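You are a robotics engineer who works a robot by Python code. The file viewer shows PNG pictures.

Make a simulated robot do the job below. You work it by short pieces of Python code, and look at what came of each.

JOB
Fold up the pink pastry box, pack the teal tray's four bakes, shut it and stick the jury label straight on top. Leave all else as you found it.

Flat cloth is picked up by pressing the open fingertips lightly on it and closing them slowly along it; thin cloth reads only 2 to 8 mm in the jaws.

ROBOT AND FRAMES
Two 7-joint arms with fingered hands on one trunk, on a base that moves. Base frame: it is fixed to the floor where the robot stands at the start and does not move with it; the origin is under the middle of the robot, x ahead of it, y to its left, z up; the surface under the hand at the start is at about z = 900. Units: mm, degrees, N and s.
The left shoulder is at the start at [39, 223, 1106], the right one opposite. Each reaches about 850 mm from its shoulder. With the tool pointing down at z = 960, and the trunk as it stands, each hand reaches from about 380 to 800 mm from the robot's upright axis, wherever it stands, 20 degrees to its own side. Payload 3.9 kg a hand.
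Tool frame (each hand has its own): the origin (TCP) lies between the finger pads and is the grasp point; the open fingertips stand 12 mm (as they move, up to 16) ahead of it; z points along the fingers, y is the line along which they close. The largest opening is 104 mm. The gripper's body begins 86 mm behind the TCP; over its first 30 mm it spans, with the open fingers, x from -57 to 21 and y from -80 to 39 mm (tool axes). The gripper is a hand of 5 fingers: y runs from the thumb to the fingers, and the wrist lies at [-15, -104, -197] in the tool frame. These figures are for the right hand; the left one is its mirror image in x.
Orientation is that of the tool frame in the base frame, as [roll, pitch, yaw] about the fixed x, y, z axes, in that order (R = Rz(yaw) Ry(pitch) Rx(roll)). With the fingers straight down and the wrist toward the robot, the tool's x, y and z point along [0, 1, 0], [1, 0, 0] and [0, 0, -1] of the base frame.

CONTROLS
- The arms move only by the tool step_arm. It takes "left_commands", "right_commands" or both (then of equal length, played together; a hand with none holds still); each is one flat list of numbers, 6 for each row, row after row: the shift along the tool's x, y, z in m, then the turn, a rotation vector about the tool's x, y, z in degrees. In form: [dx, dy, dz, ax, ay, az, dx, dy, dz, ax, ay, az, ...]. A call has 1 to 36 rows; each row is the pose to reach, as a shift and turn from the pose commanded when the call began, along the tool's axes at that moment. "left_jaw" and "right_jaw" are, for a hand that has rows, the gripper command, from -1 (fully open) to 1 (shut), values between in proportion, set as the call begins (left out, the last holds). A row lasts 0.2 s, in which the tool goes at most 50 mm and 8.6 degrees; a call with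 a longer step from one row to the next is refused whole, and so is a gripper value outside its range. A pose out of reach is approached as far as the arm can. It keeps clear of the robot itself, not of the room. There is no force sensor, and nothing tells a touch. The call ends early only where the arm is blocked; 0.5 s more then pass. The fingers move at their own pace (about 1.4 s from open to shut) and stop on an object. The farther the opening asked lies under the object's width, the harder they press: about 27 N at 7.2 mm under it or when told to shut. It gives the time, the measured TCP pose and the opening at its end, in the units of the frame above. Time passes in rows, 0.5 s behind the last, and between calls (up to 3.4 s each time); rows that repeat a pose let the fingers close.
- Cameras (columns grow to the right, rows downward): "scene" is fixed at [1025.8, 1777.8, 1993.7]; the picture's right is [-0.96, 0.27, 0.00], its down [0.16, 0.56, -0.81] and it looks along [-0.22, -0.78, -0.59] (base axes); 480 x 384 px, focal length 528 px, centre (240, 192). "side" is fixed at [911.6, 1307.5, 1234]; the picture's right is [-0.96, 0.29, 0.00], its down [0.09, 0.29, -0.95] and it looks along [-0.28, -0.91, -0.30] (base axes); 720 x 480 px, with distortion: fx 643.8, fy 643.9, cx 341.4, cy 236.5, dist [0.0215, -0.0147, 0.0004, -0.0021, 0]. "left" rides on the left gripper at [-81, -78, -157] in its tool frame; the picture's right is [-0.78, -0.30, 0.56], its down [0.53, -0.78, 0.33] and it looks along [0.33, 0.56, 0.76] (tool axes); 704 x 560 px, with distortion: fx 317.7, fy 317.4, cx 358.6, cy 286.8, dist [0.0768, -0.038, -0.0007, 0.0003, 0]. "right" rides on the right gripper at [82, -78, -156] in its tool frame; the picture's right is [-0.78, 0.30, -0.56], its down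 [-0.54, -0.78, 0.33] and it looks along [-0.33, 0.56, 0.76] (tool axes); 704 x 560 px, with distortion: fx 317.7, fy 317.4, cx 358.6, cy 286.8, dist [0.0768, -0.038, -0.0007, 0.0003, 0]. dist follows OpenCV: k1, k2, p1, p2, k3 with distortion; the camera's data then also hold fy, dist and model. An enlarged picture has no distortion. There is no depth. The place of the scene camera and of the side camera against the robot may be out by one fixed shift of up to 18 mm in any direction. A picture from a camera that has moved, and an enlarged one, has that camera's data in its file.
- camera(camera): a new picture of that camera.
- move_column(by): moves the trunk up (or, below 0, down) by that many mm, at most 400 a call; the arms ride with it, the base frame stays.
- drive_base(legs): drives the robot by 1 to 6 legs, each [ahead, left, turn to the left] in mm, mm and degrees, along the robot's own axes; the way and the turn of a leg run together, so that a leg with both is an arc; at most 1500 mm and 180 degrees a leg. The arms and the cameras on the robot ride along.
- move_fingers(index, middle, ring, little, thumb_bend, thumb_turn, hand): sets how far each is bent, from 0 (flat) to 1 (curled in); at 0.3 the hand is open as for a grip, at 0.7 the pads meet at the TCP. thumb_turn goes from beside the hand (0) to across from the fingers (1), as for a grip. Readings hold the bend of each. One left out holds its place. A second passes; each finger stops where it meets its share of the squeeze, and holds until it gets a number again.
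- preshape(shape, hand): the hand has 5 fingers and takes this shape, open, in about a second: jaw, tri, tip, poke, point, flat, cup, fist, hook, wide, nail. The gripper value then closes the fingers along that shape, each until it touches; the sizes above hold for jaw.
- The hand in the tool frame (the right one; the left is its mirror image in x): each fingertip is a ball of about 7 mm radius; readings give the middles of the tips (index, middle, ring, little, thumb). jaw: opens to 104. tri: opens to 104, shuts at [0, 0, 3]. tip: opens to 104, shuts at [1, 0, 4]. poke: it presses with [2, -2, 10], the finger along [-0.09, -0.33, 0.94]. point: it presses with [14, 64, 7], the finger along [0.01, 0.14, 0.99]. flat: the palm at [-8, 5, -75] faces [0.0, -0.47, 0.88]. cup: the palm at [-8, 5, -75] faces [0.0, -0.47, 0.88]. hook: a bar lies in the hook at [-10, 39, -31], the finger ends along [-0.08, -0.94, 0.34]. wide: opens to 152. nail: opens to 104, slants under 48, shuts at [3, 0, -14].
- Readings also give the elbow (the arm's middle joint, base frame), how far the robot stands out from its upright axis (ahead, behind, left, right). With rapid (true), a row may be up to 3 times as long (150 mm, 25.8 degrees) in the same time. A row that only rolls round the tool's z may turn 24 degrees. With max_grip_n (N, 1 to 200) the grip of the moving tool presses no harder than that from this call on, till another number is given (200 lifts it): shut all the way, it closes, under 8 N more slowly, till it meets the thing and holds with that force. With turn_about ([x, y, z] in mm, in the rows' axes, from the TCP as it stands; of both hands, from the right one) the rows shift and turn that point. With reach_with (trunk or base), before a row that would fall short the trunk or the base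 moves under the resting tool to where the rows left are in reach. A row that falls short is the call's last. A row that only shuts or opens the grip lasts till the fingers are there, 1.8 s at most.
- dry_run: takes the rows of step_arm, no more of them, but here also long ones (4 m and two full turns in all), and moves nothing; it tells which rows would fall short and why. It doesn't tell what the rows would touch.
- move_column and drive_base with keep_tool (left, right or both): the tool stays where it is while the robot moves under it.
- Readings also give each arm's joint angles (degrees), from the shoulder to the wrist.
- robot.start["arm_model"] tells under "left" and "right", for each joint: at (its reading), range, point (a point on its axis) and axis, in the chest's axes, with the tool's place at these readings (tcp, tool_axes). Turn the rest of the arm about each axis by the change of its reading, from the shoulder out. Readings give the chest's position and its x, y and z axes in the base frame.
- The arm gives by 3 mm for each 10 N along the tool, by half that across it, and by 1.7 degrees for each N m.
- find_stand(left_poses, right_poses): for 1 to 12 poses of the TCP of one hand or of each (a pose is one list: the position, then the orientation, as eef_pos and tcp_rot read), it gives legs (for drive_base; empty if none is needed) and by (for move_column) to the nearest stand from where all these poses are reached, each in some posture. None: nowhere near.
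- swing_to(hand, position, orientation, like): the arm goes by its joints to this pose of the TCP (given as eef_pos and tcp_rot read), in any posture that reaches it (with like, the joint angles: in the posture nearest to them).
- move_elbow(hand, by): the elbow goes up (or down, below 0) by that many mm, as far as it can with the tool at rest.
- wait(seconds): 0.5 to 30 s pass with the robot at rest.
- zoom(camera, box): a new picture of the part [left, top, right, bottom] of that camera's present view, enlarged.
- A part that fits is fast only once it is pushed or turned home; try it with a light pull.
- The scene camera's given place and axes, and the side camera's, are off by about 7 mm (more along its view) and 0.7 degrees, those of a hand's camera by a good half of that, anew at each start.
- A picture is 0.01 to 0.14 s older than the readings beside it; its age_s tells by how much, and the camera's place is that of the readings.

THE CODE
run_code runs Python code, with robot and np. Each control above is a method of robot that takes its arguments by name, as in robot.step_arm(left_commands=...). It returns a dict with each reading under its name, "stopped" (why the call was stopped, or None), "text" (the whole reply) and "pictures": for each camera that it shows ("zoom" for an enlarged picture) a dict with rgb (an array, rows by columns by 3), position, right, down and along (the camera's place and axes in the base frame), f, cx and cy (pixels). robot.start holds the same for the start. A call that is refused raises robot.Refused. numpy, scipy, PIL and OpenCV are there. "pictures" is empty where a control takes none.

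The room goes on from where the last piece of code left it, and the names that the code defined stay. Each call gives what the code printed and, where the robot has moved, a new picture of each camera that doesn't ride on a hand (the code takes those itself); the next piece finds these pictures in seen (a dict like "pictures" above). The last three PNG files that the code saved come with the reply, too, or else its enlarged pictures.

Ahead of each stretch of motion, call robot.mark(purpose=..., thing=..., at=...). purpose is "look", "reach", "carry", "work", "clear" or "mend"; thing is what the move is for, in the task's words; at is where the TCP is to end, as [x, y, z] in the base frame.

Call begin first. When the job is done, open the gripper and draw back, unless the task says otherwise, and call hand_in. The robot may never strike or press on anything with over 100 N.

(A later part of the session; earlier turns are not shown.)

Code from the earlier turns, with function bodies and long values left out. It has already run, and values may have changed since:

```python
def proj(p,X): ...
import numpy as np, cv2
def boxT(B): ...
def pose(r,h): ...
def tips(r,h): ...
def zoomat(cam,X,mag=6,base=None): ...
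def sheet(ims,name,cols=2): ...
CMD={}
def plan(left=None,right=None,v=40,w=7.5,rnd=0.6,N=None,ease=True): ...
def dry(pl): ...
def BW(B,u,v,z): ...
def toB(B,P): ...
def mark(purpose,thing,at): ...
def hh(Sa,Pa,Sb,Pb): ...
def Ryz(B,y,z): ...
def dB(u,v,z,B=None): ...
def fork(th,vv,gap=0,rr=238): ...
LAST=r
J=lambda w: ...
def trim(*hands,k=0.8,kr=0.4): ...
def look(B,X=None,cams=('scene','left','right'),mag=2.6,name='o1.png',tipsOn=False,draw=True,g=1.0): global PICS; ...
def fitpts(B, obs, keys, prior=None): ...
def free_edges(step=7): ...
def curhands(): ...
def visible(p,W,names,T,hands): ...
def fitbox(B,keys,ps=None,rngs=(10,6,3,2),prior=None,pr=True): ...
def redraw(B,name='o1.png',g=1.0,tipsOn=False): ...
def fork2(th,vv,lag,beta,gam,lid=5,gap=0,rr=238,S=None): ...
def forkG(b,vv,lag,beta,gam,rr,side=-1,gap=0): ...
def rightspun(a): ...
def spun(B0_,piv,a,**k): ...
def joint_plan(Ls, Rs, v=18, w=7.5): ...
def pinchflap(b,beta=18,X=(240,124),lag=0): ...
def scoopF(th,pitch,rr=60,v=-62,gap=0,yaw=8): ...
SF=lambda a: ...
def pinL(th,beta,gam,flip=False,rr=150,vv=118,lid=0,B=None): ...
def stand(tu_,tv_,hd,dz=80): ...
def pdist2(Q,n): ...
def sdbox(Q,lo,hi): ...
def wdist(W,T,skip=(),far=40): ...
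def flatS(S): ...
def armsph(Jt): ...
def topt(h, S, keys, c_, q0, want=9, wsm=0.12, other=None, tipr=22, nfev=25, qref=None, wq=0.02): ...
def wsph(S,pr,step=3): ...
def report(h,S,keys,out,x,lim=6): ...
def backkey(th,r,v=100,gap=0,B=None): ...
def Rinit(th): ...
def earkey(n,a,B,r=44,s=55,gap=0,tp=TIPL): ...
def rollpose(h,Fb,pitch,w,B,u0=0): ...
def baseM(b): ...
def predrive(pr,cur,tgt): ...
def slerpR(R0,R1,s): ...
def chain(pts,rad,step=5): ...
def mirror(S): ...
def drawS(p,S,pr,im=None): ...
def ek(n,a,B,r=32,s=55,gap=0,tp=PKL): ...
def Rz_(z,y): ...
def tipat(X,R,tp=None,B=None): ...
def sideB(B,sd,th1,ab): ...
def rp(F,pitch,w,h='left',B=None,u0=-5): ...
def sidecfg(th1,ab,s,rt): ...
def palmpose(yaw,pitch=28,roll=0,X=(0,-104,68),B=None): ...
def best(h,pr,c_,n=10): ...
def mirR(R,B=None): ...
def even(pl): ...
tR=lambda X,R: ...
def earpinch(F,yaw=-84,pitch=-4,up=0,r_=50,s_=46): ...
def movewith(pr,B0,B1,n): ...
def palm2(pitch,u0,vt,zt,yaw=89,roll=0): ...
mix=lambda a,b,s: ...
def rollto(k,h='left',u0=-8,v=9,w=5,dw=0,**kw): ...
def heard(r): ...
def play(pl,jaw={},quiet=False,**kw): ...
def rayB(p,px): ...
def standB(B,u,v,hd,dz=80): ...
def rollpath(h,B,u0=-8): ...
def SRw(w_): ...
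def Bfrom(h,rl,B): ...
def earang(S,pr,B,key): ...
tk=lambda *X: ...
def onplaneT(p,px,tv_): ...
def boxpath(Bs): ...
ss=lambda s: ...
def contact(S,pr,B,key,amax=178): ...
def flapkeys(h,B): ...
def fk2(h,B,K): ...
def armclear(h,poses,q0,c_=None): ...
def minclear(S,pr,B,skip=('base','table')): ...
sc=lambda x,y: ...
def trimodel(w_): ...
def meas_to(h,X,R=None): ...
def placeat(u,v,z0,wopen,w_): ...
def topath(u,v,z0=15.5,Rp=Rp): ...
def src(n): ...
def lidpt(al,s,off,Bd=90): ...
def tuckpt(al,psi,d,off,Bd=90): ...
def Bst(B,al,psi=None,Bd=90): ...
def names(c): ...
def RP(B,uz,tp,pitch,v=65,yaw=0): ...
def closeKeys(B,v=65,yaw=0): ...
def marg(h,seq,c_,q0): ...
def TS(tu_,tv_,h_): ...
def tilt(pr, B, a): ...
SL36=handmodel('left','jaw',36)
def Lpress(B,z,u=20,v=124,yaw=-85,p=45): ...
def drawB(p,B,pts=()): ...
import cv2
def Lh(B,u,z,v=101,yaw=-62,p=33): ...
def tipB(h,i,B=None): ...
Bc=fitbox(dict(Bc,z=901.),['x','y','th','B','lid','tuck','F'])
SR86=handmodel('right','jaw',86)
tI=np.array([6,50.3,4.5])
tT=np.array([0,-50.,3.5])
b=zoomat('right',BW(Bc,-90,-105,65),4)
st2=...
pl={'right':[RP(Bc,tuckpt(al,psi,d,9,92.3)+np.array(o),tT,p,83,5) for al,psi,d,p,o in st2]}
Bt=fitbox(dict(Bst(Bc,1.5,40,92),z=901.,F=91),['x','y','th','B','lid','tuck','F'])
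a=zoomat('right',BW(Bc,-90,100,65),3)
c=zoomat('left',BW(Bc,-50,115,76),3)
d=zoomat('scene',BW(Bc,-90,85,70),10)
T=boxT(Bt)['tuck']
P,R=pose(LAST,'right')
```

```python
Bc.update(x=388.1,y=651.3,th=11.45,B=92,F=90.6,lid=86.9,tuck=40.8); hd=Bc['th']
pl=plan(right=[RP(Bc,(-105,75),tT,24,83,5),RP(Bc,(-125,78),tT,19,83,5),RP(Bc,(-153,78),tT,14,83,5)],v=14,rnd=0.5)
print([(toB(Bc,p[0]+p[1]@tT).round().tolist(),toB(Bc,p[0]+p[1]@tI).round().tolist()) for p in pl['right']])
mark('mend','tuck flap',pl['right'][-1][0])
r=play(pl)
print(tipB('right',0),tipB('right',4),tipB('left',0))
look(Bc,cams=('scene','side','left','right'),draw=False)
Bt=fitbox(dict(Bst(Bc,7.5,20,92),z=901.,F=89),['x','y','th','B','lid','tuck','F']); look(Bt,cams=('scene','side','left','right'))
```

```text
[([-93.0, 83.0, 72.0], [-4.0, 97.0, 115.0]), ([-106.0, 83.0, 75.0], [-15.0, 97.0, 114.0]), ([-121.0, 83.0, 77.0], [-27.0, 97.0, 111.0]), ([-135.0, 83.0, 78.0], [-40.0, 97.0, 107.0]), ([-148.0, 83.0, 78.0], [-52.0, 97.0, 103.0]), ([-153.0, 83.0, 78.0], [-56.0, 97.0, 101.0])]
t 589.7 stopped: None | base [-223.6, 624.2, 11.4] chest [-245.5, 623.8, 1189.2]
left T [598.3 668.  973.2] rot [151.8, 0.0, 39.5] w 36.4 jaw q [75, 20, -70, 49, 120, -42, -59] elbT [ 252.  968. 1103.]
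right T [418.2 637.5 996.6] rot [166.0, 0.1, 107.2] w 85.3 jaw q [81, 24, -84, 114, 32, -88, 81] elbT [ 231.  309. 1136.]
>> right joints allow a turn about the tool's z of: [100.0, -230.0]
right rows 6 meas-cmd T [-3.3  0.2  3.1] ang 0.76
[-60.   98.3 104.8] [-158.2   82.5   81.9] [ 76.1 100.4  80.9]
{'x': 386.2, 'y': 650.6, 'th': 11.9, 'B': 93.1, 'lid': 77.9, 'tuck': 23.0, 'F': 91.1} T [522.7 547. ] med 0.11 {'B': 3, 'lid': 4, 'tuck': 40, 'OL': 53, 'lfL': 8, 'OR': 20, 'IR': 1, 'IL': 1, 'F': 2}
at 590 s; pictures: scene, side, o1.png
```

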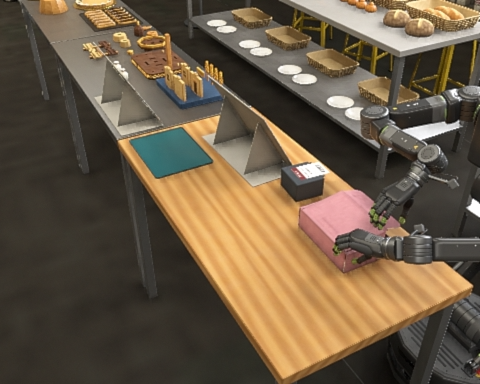

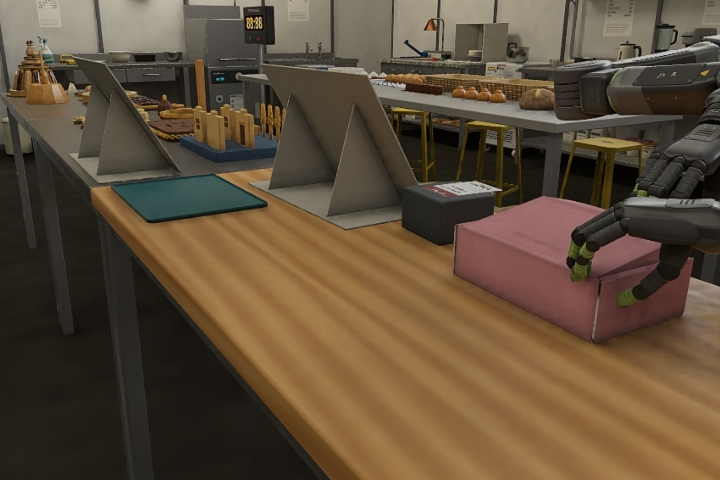

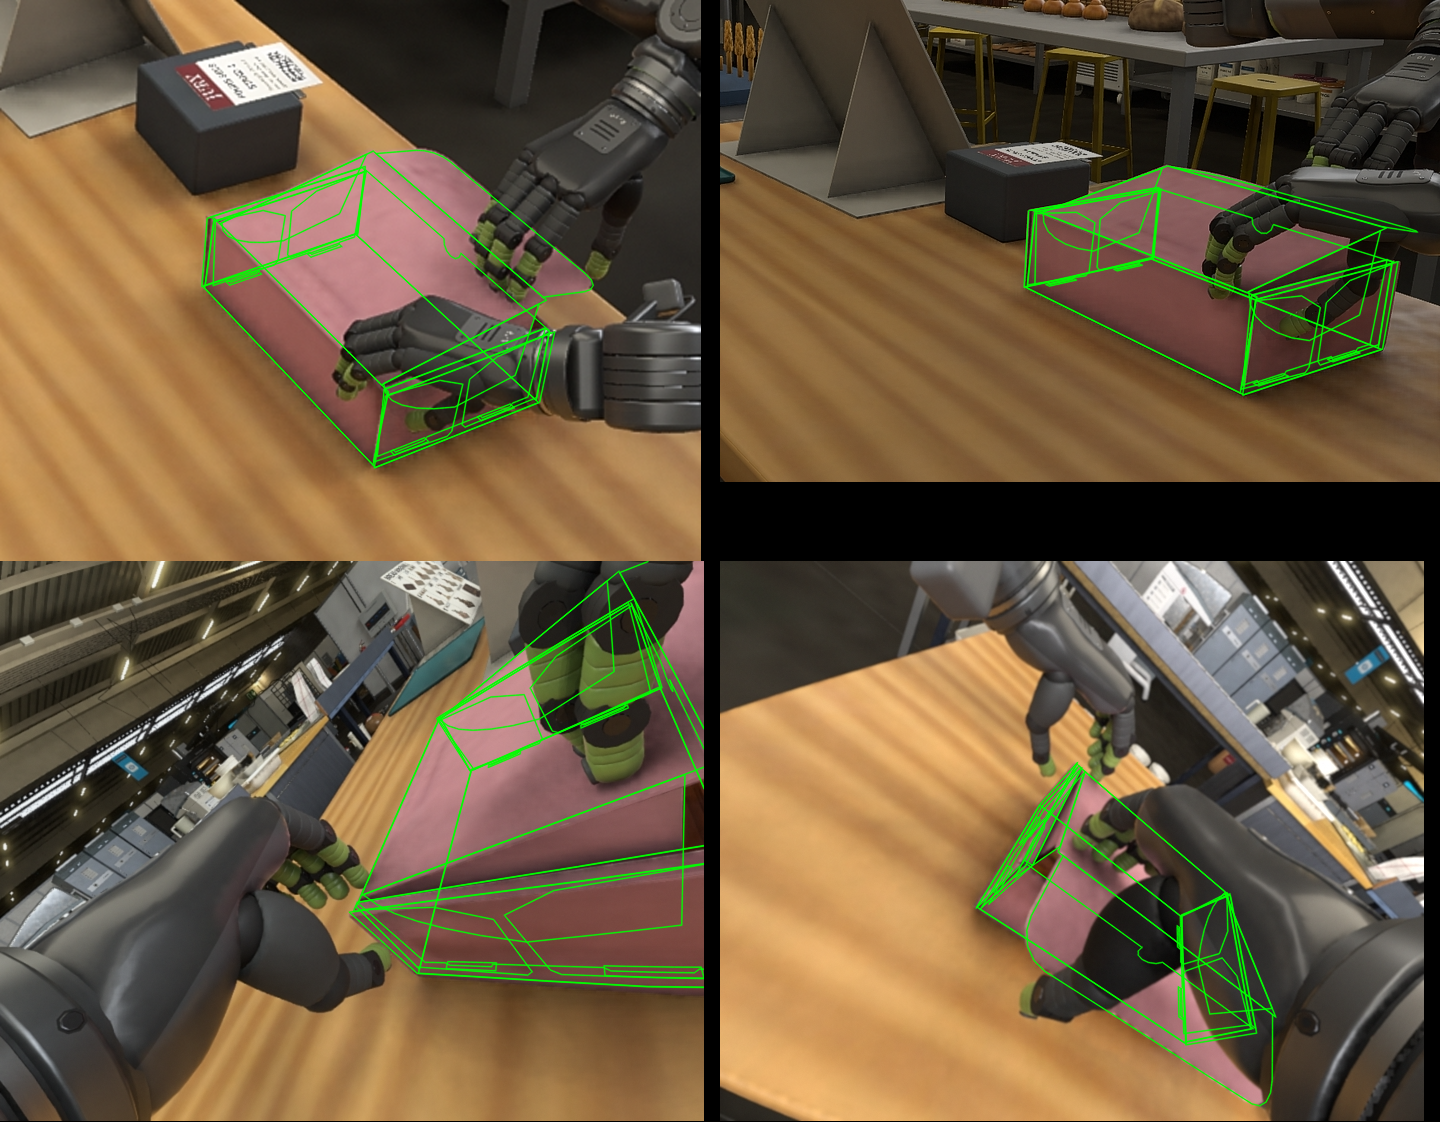

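```python
Bc=dict(Bt); Bc['z']=900.; hd=Bc['th']
T=boxT(Bc)['tuck']; tip=toB(Bc,T[0]@np.array([373.7,83,0])+T[1]); print(tip)
e=np.array([-4.0,3.0]) # present thumb reading minus command
seq=[((-146.5,85.5),10.0),((-141,85.5),10.5),((-134,85),13),((-127,85),17),((-120,85),20.5),((-113,85),23)]
pl={'right':[RP(Bc,np.array(x),tT,p,83,5) for x,p in seq]}
print([(toB(Bc,p[0]+p[1]@tI).round().tolist()) for p in pl['right']])
mark('work','fold the tuck flap',pl['right'][-1][0])
r=play(pl)
print(tipB('right',0),tipB('right',4),tipB('left',0),LAST['right_fingertips'][4])
look(Bc,cams=('scene','side','left','right'),draw=False)
Bt=fitbox(dict(Bst(Bc,19,43,92),z=901.),['x','y','th','B','lid','tuck','F']); look(Bt,cams=('scene','side','left','right'))
```

```text
[-141.2   83.    82.9]
[[-48.0, 98.0, 102.0], [-43.0, 98.0, 103.0], [-37.0, 98.0, 107.0], [-32.0, 97.0, 113.0], [-27.0, 97.0, 119.0], [-21.0, 97.0, 123.0]]
t 591.5 stopped: None | base [-223.6, 624.2, 11.4] chest [-245.3, 623.9, 1189.1]
left T [598.5 667.7 971.9] rot [151.8, 0.0, 39.5] w 37.4 jaw q [75, 20, -70, 49, 120, -42, -59] elbT [ 252.  968. 1103.]
right T [ 452.7  635.9 1009.4] rot [157.4, -0.1, 107.6] w 83.8 jaw q [81, 25, -84, 112, 22, -83, 81] elbT [ 227.  307. 1133.]
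>> right joints allow a turn about the tool's z of: [100.0, -230.0]
right rows 6 meas-cmd T [-3.1  0.6  1.6] ang 0.81
[-24.5  98.3 124.9] [-113.    81.7   88.7] [79.7 97.9 79.8] [-1.7, -46.5, 3.1]
{'x': 387.5, 'y': 651.4, 'th': 11.9, 'B': 95.7, 'lid': 68.3, 'tuck': 95.5, 'F': 91.9} T [524.1 547.5] med 0.15 {'B': 3, 'lid': 1, 'tuck': 3, 'OL': 54, 'lfL': 6, 'OR': 20, 'IL': 3, 'FeL': 2, 'F': 2}
at 591 s; pictures: scene, side, o1.png
```

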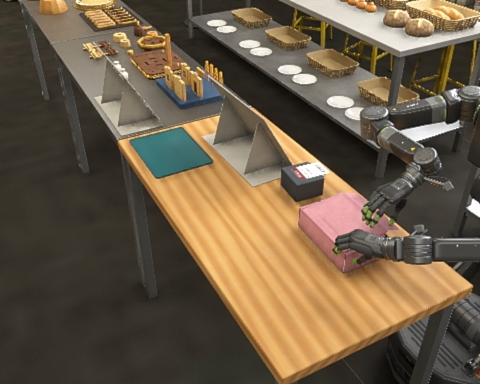

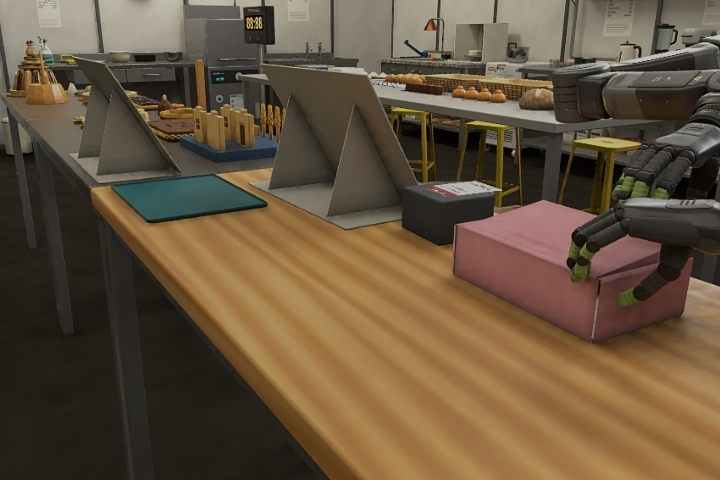

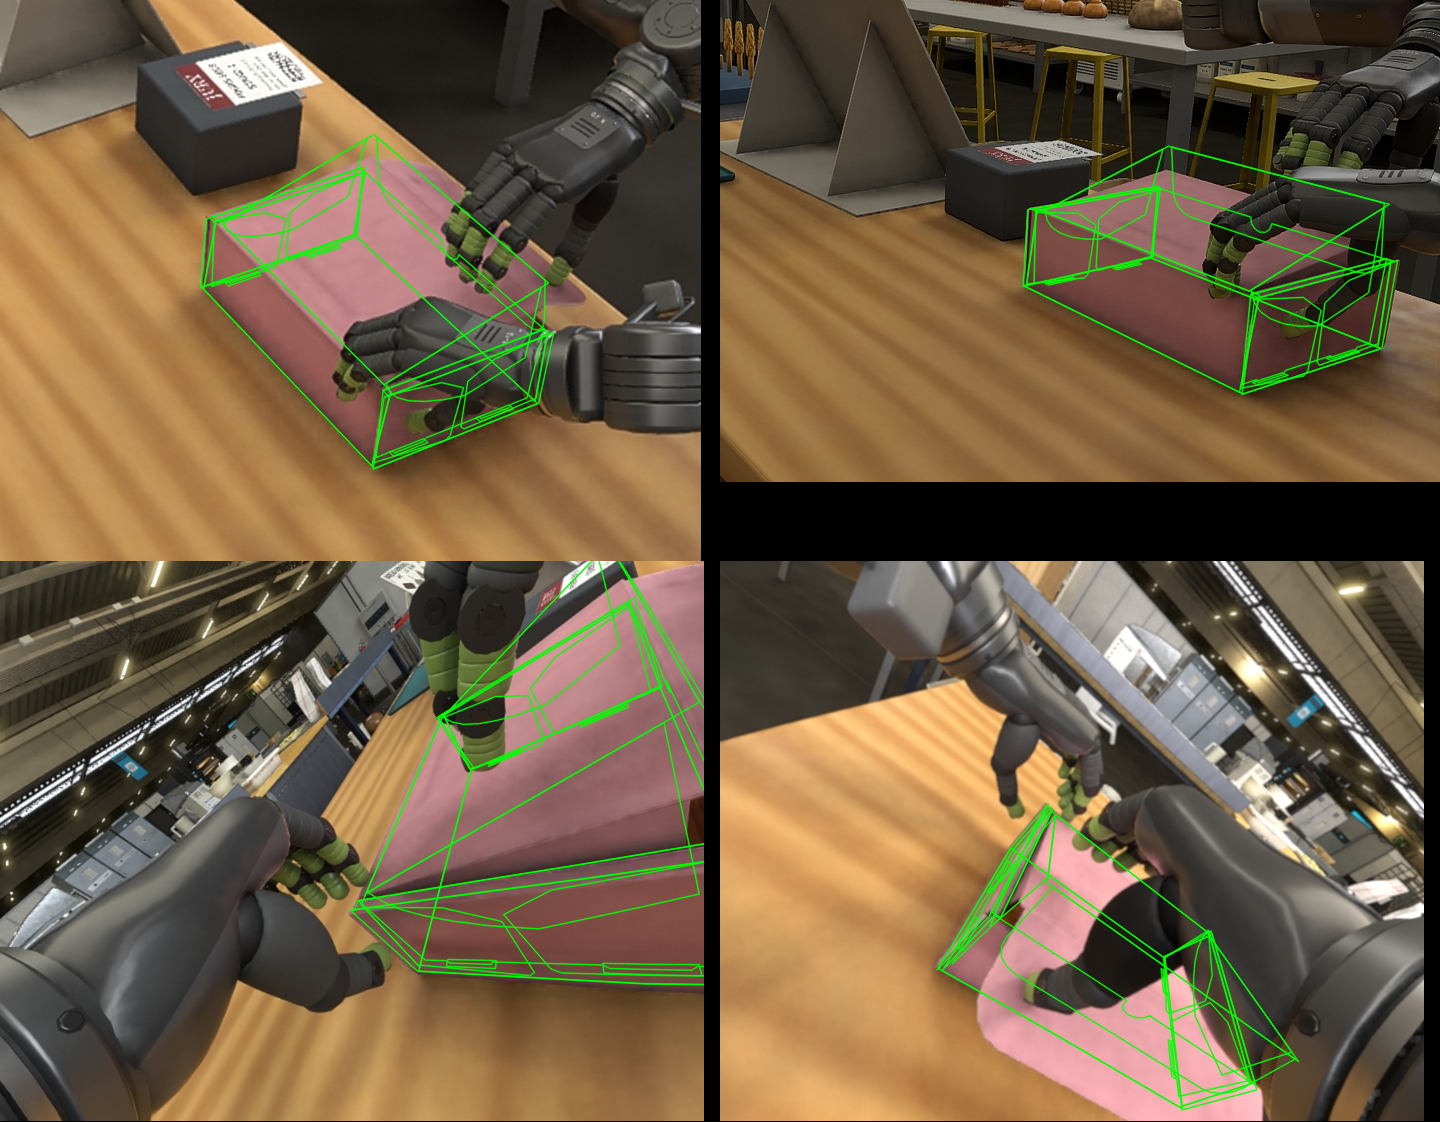

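```python
Bt=fitbox(dict(Bst(Bc,7,22,92),z=901.),['x','y','th','B','lid','tuck','F'])
pl=plan(right=[RP(Bc,(-130,100),tT,13,83,5),RP(Bc,(-146,120),tT,4,83,5),RP(Bc,(-146,156),tT,0,83,5)],v=20,rnd=0.6)
print([(toB(Bc,p[0]+p[1]@tT).round().tolist(),toB(Bc,p[0]+p[1]@tI).round().tolist()) for p in pl['right']],[hh(SL36,CMD['left'],SR86,p)[0] for p in pl['right']])
assert 'every row' in dry(pl)['text']
mark('mend','tuck flap',pl['right'][-1][0])
r=play(pl)
print(tipB('right',0),tipB('right',4),tipB('left',0),LAST['right_fingertips'][4])
look(Bc,cams=('scene','side','left','right'),draw=False)
Bt=fitbox(dict(Bst(Bc,28,-5,91),z=901.),['x','y','th','B','lid','tuck','F']); look(Bt,cams=('scene','side','left','right'))
```

```text
{'x': 387.4, 'y': 651.4, 'th': 11.9, 'B': 92.2, 'lid': 81.3, 'tuck': 27.7, 'F': 91.6} T [524.  547.6] med 0.14 {'B': 4, 'lid': 4, 'tuck': 33, 'OL': 54, 'lfL': 5, 'OR': 20, 'IL': 2, 'FeL': 1, 'F': 2}
[([-117.0, 83.0, 88.0], [-24.0, 97.0, 123.0]), ([-128.0, 83.0, 98.0], [-31.0, 97.0, 122.0]), ([-140.0, 83.0, 113.0], [-41.0, 98.0, 125.0]), ([-146.0, 83.0, 131.0], [-46.0, 98.0, 135.0]), ([-146.0, 83.0, 149.0], [-47.0, 98.0, 150.0]), ([-146.0, 83.0, 156.0], [-47.0, 98.0, 155.0])] [77.0, 83.6, 89.0, 89.9, 90.4, 90.7]
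DRY every row is in reach
right fingertips at the last pose, as now bent (base frame): [[317.0, 737.0, 1056.0], [322.0, 721.0, 1056.0], [328.0, 705.0, 1059.0], [332.0, 690.0, 1076.0], [227.0, 701.0, 1058.0]]
t 593.2 stopped: None | base [-223.6, 624.2, 11.4] chest [-244.6, 622.7, 1186.6]
left T [598.7 667.9 972. ] rot [151.8, 0.0, 39.5] w 36.9 jaw q [75, 20, -70, 50, 120, -42, -59] elbT [ 251.  968. 1103.]
right T [ 424.9  637.2 1061.8] rot [-179.9, -0.3, 107.5] w 86.3 jaw q [90, 21, -74, 101, 56, -93, 69] elbT [ 245.  332. 1180.]
>> right joints allow a turn about the tool's z of: [120.0, -150.0]
right rows 6 meas-cmd T [-3.2  1.   2.3] ang 0.67
[-50.1  99.3 157.6] [-150.6   83.   159.6] [79.8 98.2 79.9] [-0.3, -51.4, 2.3]
{'x': 387.1, 'y': 651.0, 'th': 11.6, 'B': 92.2, 'lid': 61.0, 'tuck': 21.0, 'F': 91.4} T [523.7 547.2] med 0.41 {'B': 4, 'lid': 8, 'tuck': 67, 'OL': 53, 'lfL': 26, 'OR': 23, 'IL': 1, 'FeL': 4, 'FeR': 3, 'IR': 8, 'F': 5}
at 593 s; pictures: scene, side, o1.png
```

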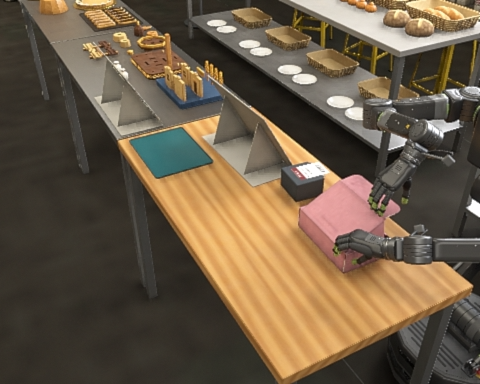

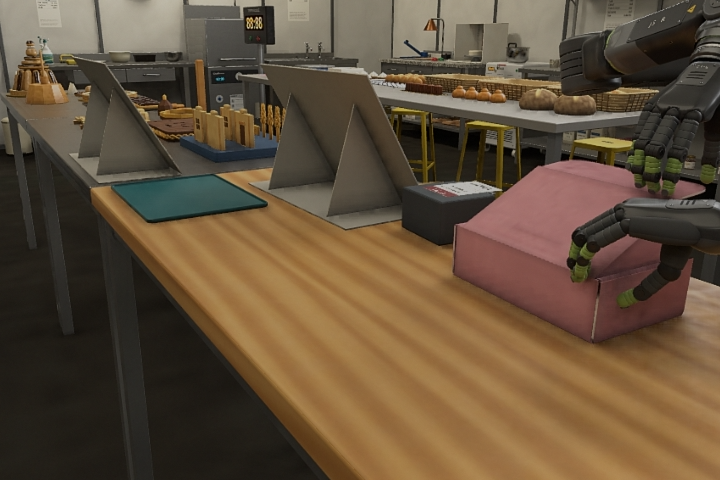

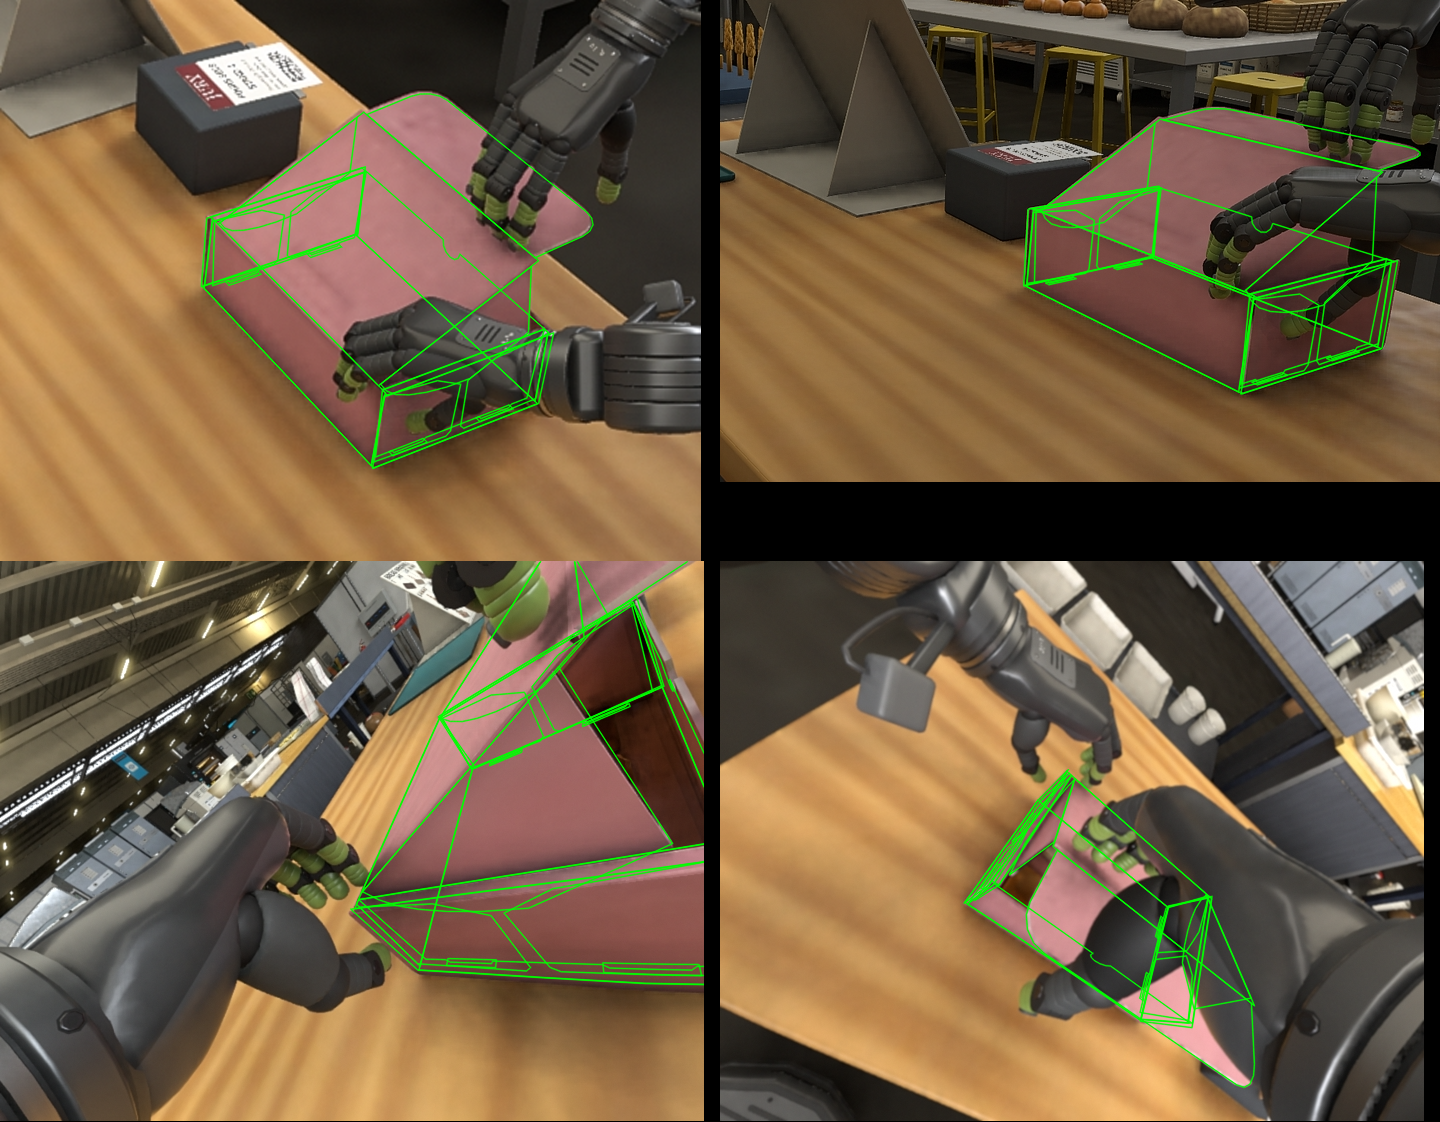

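```python
Bc=dict(Bt); Bc['z']=900.; hd=Bc['th']
P,R=pose(LAST,'right'); th_=P+R@np.array(LAST['right_fingertips'][4]); T=boxT(Bt)['tuck']; tipW=T[0]@np.array([373.7,83,0])+T[1]
print(toB(Bc,tipW),toB(Bc,th_))
a=zoomat('scene',(th_+tipW)/2,12); b=zoomat('side',(th_+tipW)/2+dB(0,-30,0,Bc),9); c=zoomat('right',(th_+tipW)/2,4)
def circ(im,p,X,r):
    uv=np.ravel(proj(p,X)); dist=(X-p['position'])@p['along']; cv2.circle(im,(int(uv[0]*8),int(uv[1]*8)),int(8*r*p['f']/dist),(255,255,0),1,cv2.LINE_AA,3); return im
sheet([circ(drawB(x,Bt,[th_]),x,th_,7.8) for x in(a,b,c)],'o2.png')
```

```text
[-127.1   83.   152.2] [-151.9   82.1  159.6]
at 593 s; pictures: o2.png
```

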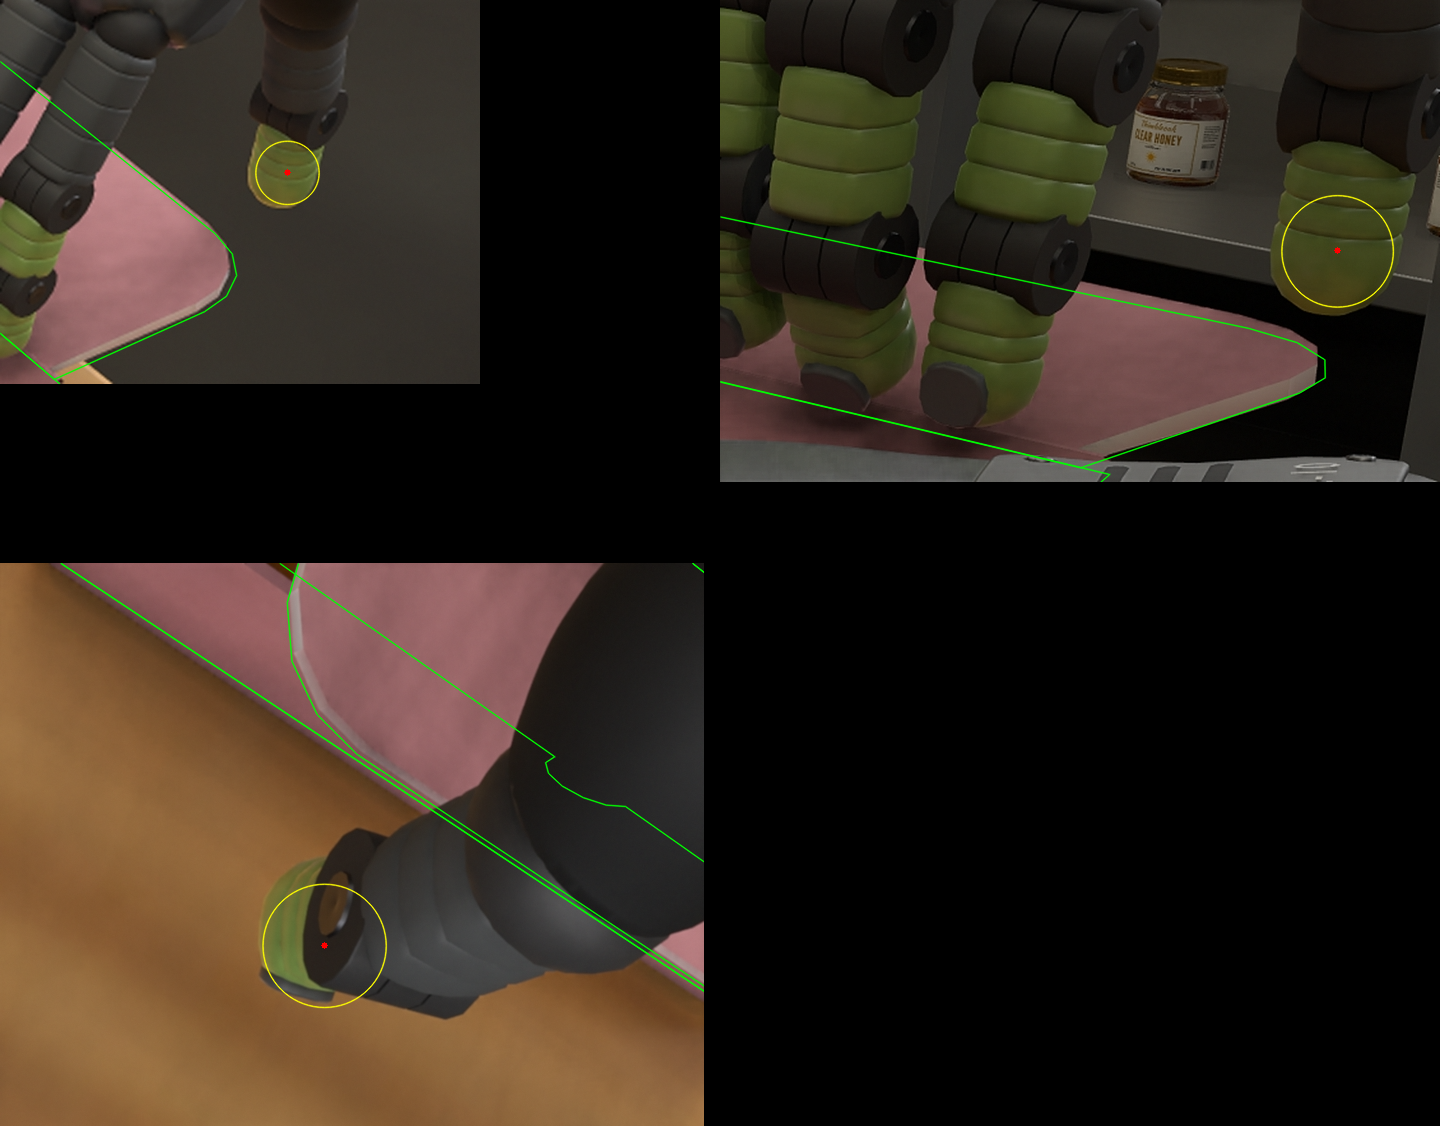

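```python
print(toB(Bc,CMD['right'][0]+CMD['right'][1]@tT))
Hn=np.array([76.6,74.9])
def pol(r_,th): return Hn+r_*np.array([-np.cos(np.radians(th)),np.sin(np.radians(th))])
o_=np.array([3.,-3.3])
seq=[(231,20.6,0),(225.5,20.9,0),(221.5,20.7,0),(217,19.7,2),(211.5,17.7,6),(206,15.9,9),(200.5,14.1,12),(196,12.6,15)]
pl={'right':[RP(Bc,pol(r_,t_)+o_,tT,p,80,5) for r_,t_,p in seq]}
print([(toB(Bc,p[0]+p[1]@tT).round(1).tolist(),minclear(SR86,p,Bst(Bc,29,0,92),skip=('tuck',))[1]) for p in pl['right']])
mark('work','fold the tuck flap',pl['right'][-1][0])
r=play(pl)
print(tipB('right',0),tipB('right',4),tipB('left',0),LAST['right_fingertips'][4])
look(Bc,cams=('scene','side','left','right'),draw=False)
Bt=fitbox(dict(Bst(Bc,28,25,92),z=901.),['x','y','th','B','lid','tuck','F']); look(Bt,cams=('scene','side','left','right'))
```

```text
[-147.4   82.1  156. ]
[([-136.6, 80.0, 152.9], 2.3), ([-131.1, 80.0, 152.0], 4.3), ([-127.6, 80.0, 149.9], 4.1), ([-124.7, 80.0, 144.7], 4.0), ([-121.9, 80.0, 135.9], 3.6), ([-118.5, 80.0, 128.0], 2.7), ([-114.9, 80.0, 120.4], 1.9), ([-111.7, 80.0, 114.4], 2.1)]
t 595.3 stopped: None | base [-223.7, 624.2, 11.4] chest [-245.8, 623.1, 1190.7]
left T [599.  668.1 971.7] rot [151.9, -0.1, 39.6] w 37.6 jaw q [75, 20, -70, 49, 120, -42, -60] elbT [ 253.  966. 1106.]
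right T [ 456.5  634.6 1032.3] rot [165.4, -0.3, 107.4] w 85.3 jaw q [84, 24, -80, 106, 36, -84, 75] elbT [ 234.  319. 1155.]
>> right joints allow a turn about the tool's z of: [110.0, -210.0]
right rows 8 meas-cmd T [-4.7  1.7  1.6] ang 0.91
[-20.4  96.7 141. ] [-118.9   80.   116.2] [78.5 97.6 79.7] [-0.8, -52.5, 3.0]
{'x': 387.6, 'y': 651.5, 'th': 11.6, 'B': 92.0, 'lid': 57.3, 'tuck': 60.9, 'F': 93.1} T [524.2 547.7] med 0.21 {'B': 4, 'lid': 9, 'tuck': 32, 'OL': 46, 'lfL': 33, 'OR': 36, 'FeL': 1, 'FeR': 7, 'IR': 9, 'F': 4, 'IL': 3}
at 596 s; pictures: scene, side, o1.png
```

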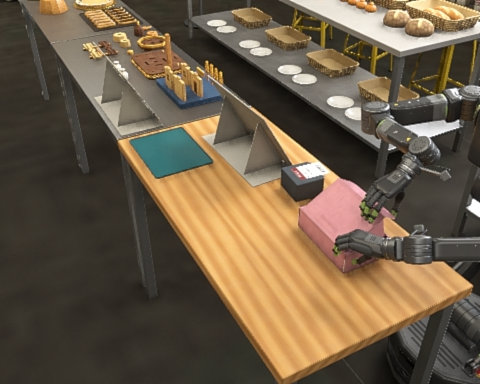

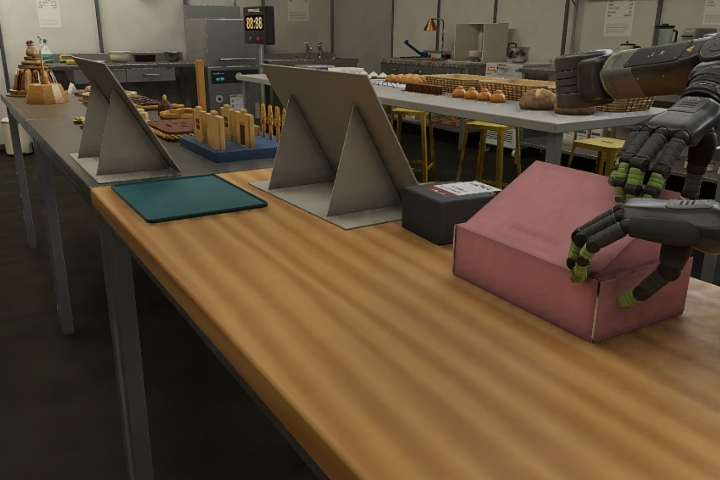

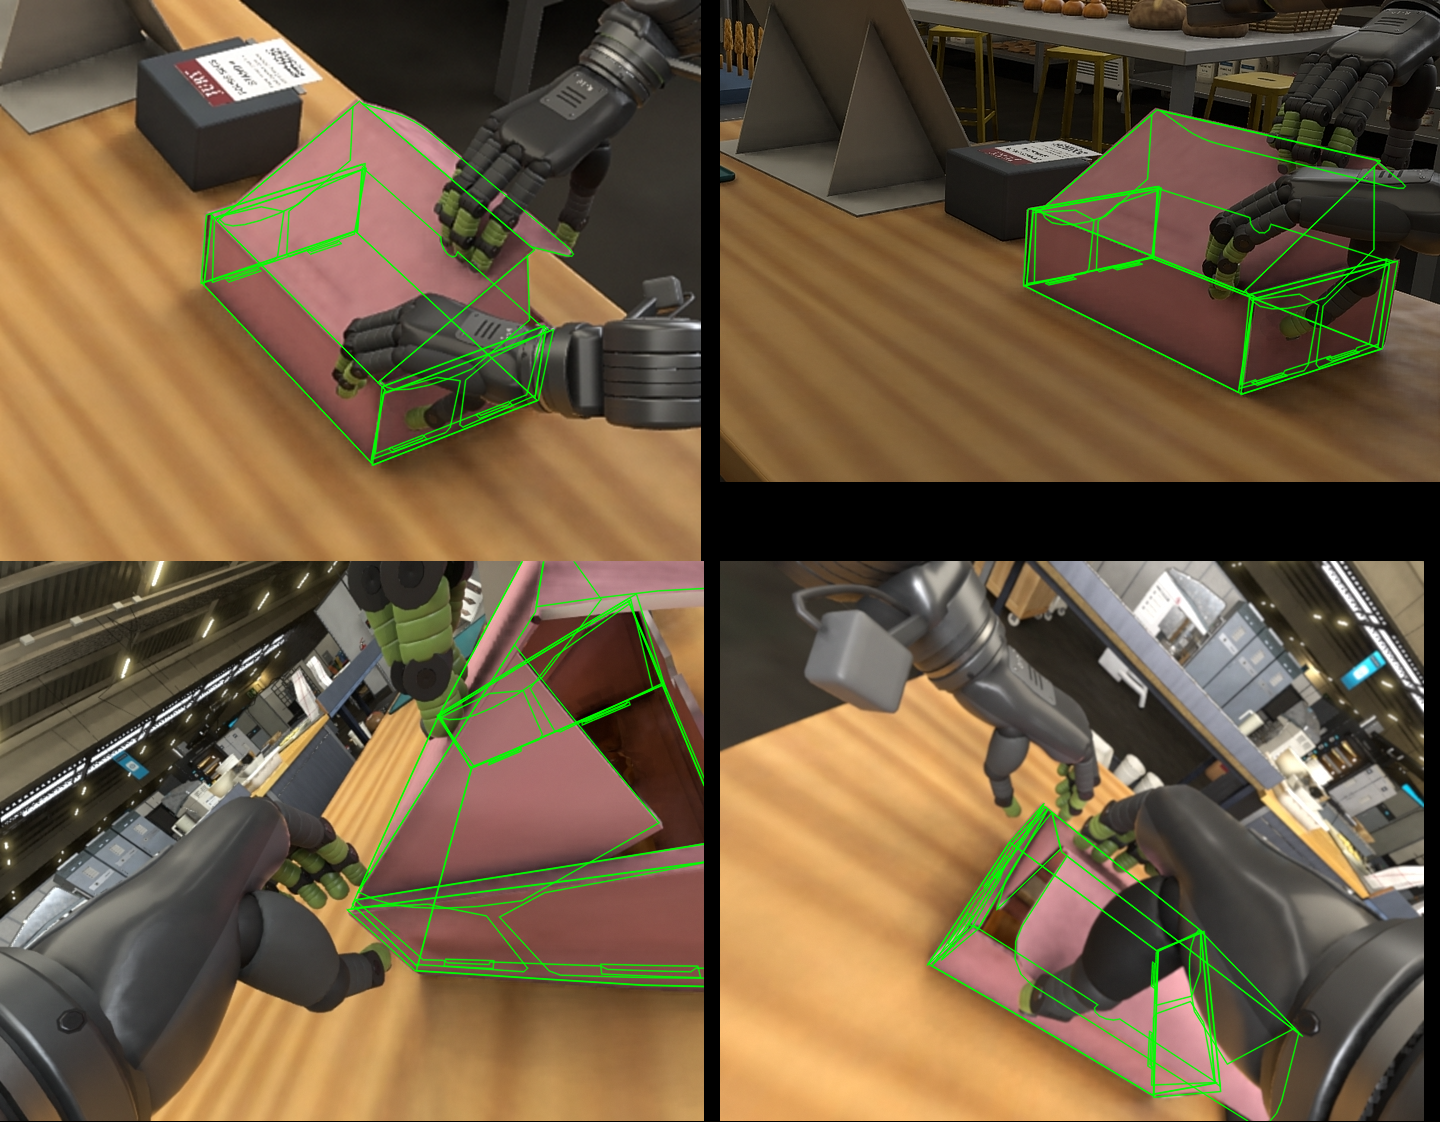

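```python
Bc.update(x=387.5,y=651.4,th=11.6); hd=Bc['th']
seq=[((-109,109),18),((-105,103.5),21),((-100,98.5),22.5),((-94.5,94),23.5),((-88.5,90.5),23.5),((-83,88),23.5)]
pl={'right':[RP(Bc,np.array(x),tT,p,80,5) for x,p in seq]}
mark('work','fold the tuck flap',pl['right'][-1][0])
r=play(pl)
print(tipB('right',0),tipB('right',4),tipB('left',0),LAST['right_fingertips'][4])
look(Bc,cams=('scene','side','left','right'),draw=False)
Bt=fitbox(dict(Bst(Bc,30,65,92),z=901.,F=91),['x','y','th','B','lid','tuck','F']); look(Bt,cams=('scene','side','left','right'))
P,R=pose(LAST,'right'); th_=P+R@np.array(LAST['right_fingertips'][4]); T=boxT(Bt)['tuck']; tipW=T[0]@np.array([373.7,80,0])+T[1]; print(toB(Bc,tipW))
a=zoomat('right',BW(Bc,-80,100,80),4); b=zoomat('left',BW(Bc,-62,-60,80),4); c=zoomat('scene',BW(Bc,-80,100,85),12)
sheet([circ(drawB(a,Bt,[th_]),a,th_,8.5),a['rgb'],drawB(b,Bt),c['rgb']],'o2.png')
```

```text
t 597.3 stopped: None | base [-223.6, 624.2, 11.4] chest [-244.5, 622.5, 1187.7]
left T [599.1 669.1 972.3] rot [151.8, 0.0, 39.5] w 37.2 jaw q [75, 20, -70, 49, 120, -42, -59] elbT [ 255.  966. 1105.]
right T [ 483.1  634.8 1013.2] rot [156.5, -0.3, 107.5] w 85.8 jaw q [82, 24, -85, 106, 23, -78, 80] elbT [ 234.  310. 1136.]
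>> right joints allow a turn about the tool's z of: [110.0, -220.0]
right rows 6 meas-cmd T [-4.4  2.5  2.1] ang 0.95
[  3.5  95.8 129.9] [-86.7  82.1  90.9] [78.  99.9 80.3] [0.2, -49.0, 3.0]
{'x': 386.9, 'y': 651.0, 'th': 11.7, 'B': 91.6, 'lid': 56.7, 'tuck': 99.4, 'F': 91.8} T [523.5 547.3] med 0.14 {'B': 4, 'lid': 7, 'tuck': 40, 'OL': 45, 'lfL': 34, 'OR': 20, 'FeL': 5, 'FeR': 1, 'IR': 3, 'F': 20, 'IL': 2}
[-79.9  79.6  95.5]
at 597 s; pictures: scene, side, o1.png, o2.png
```

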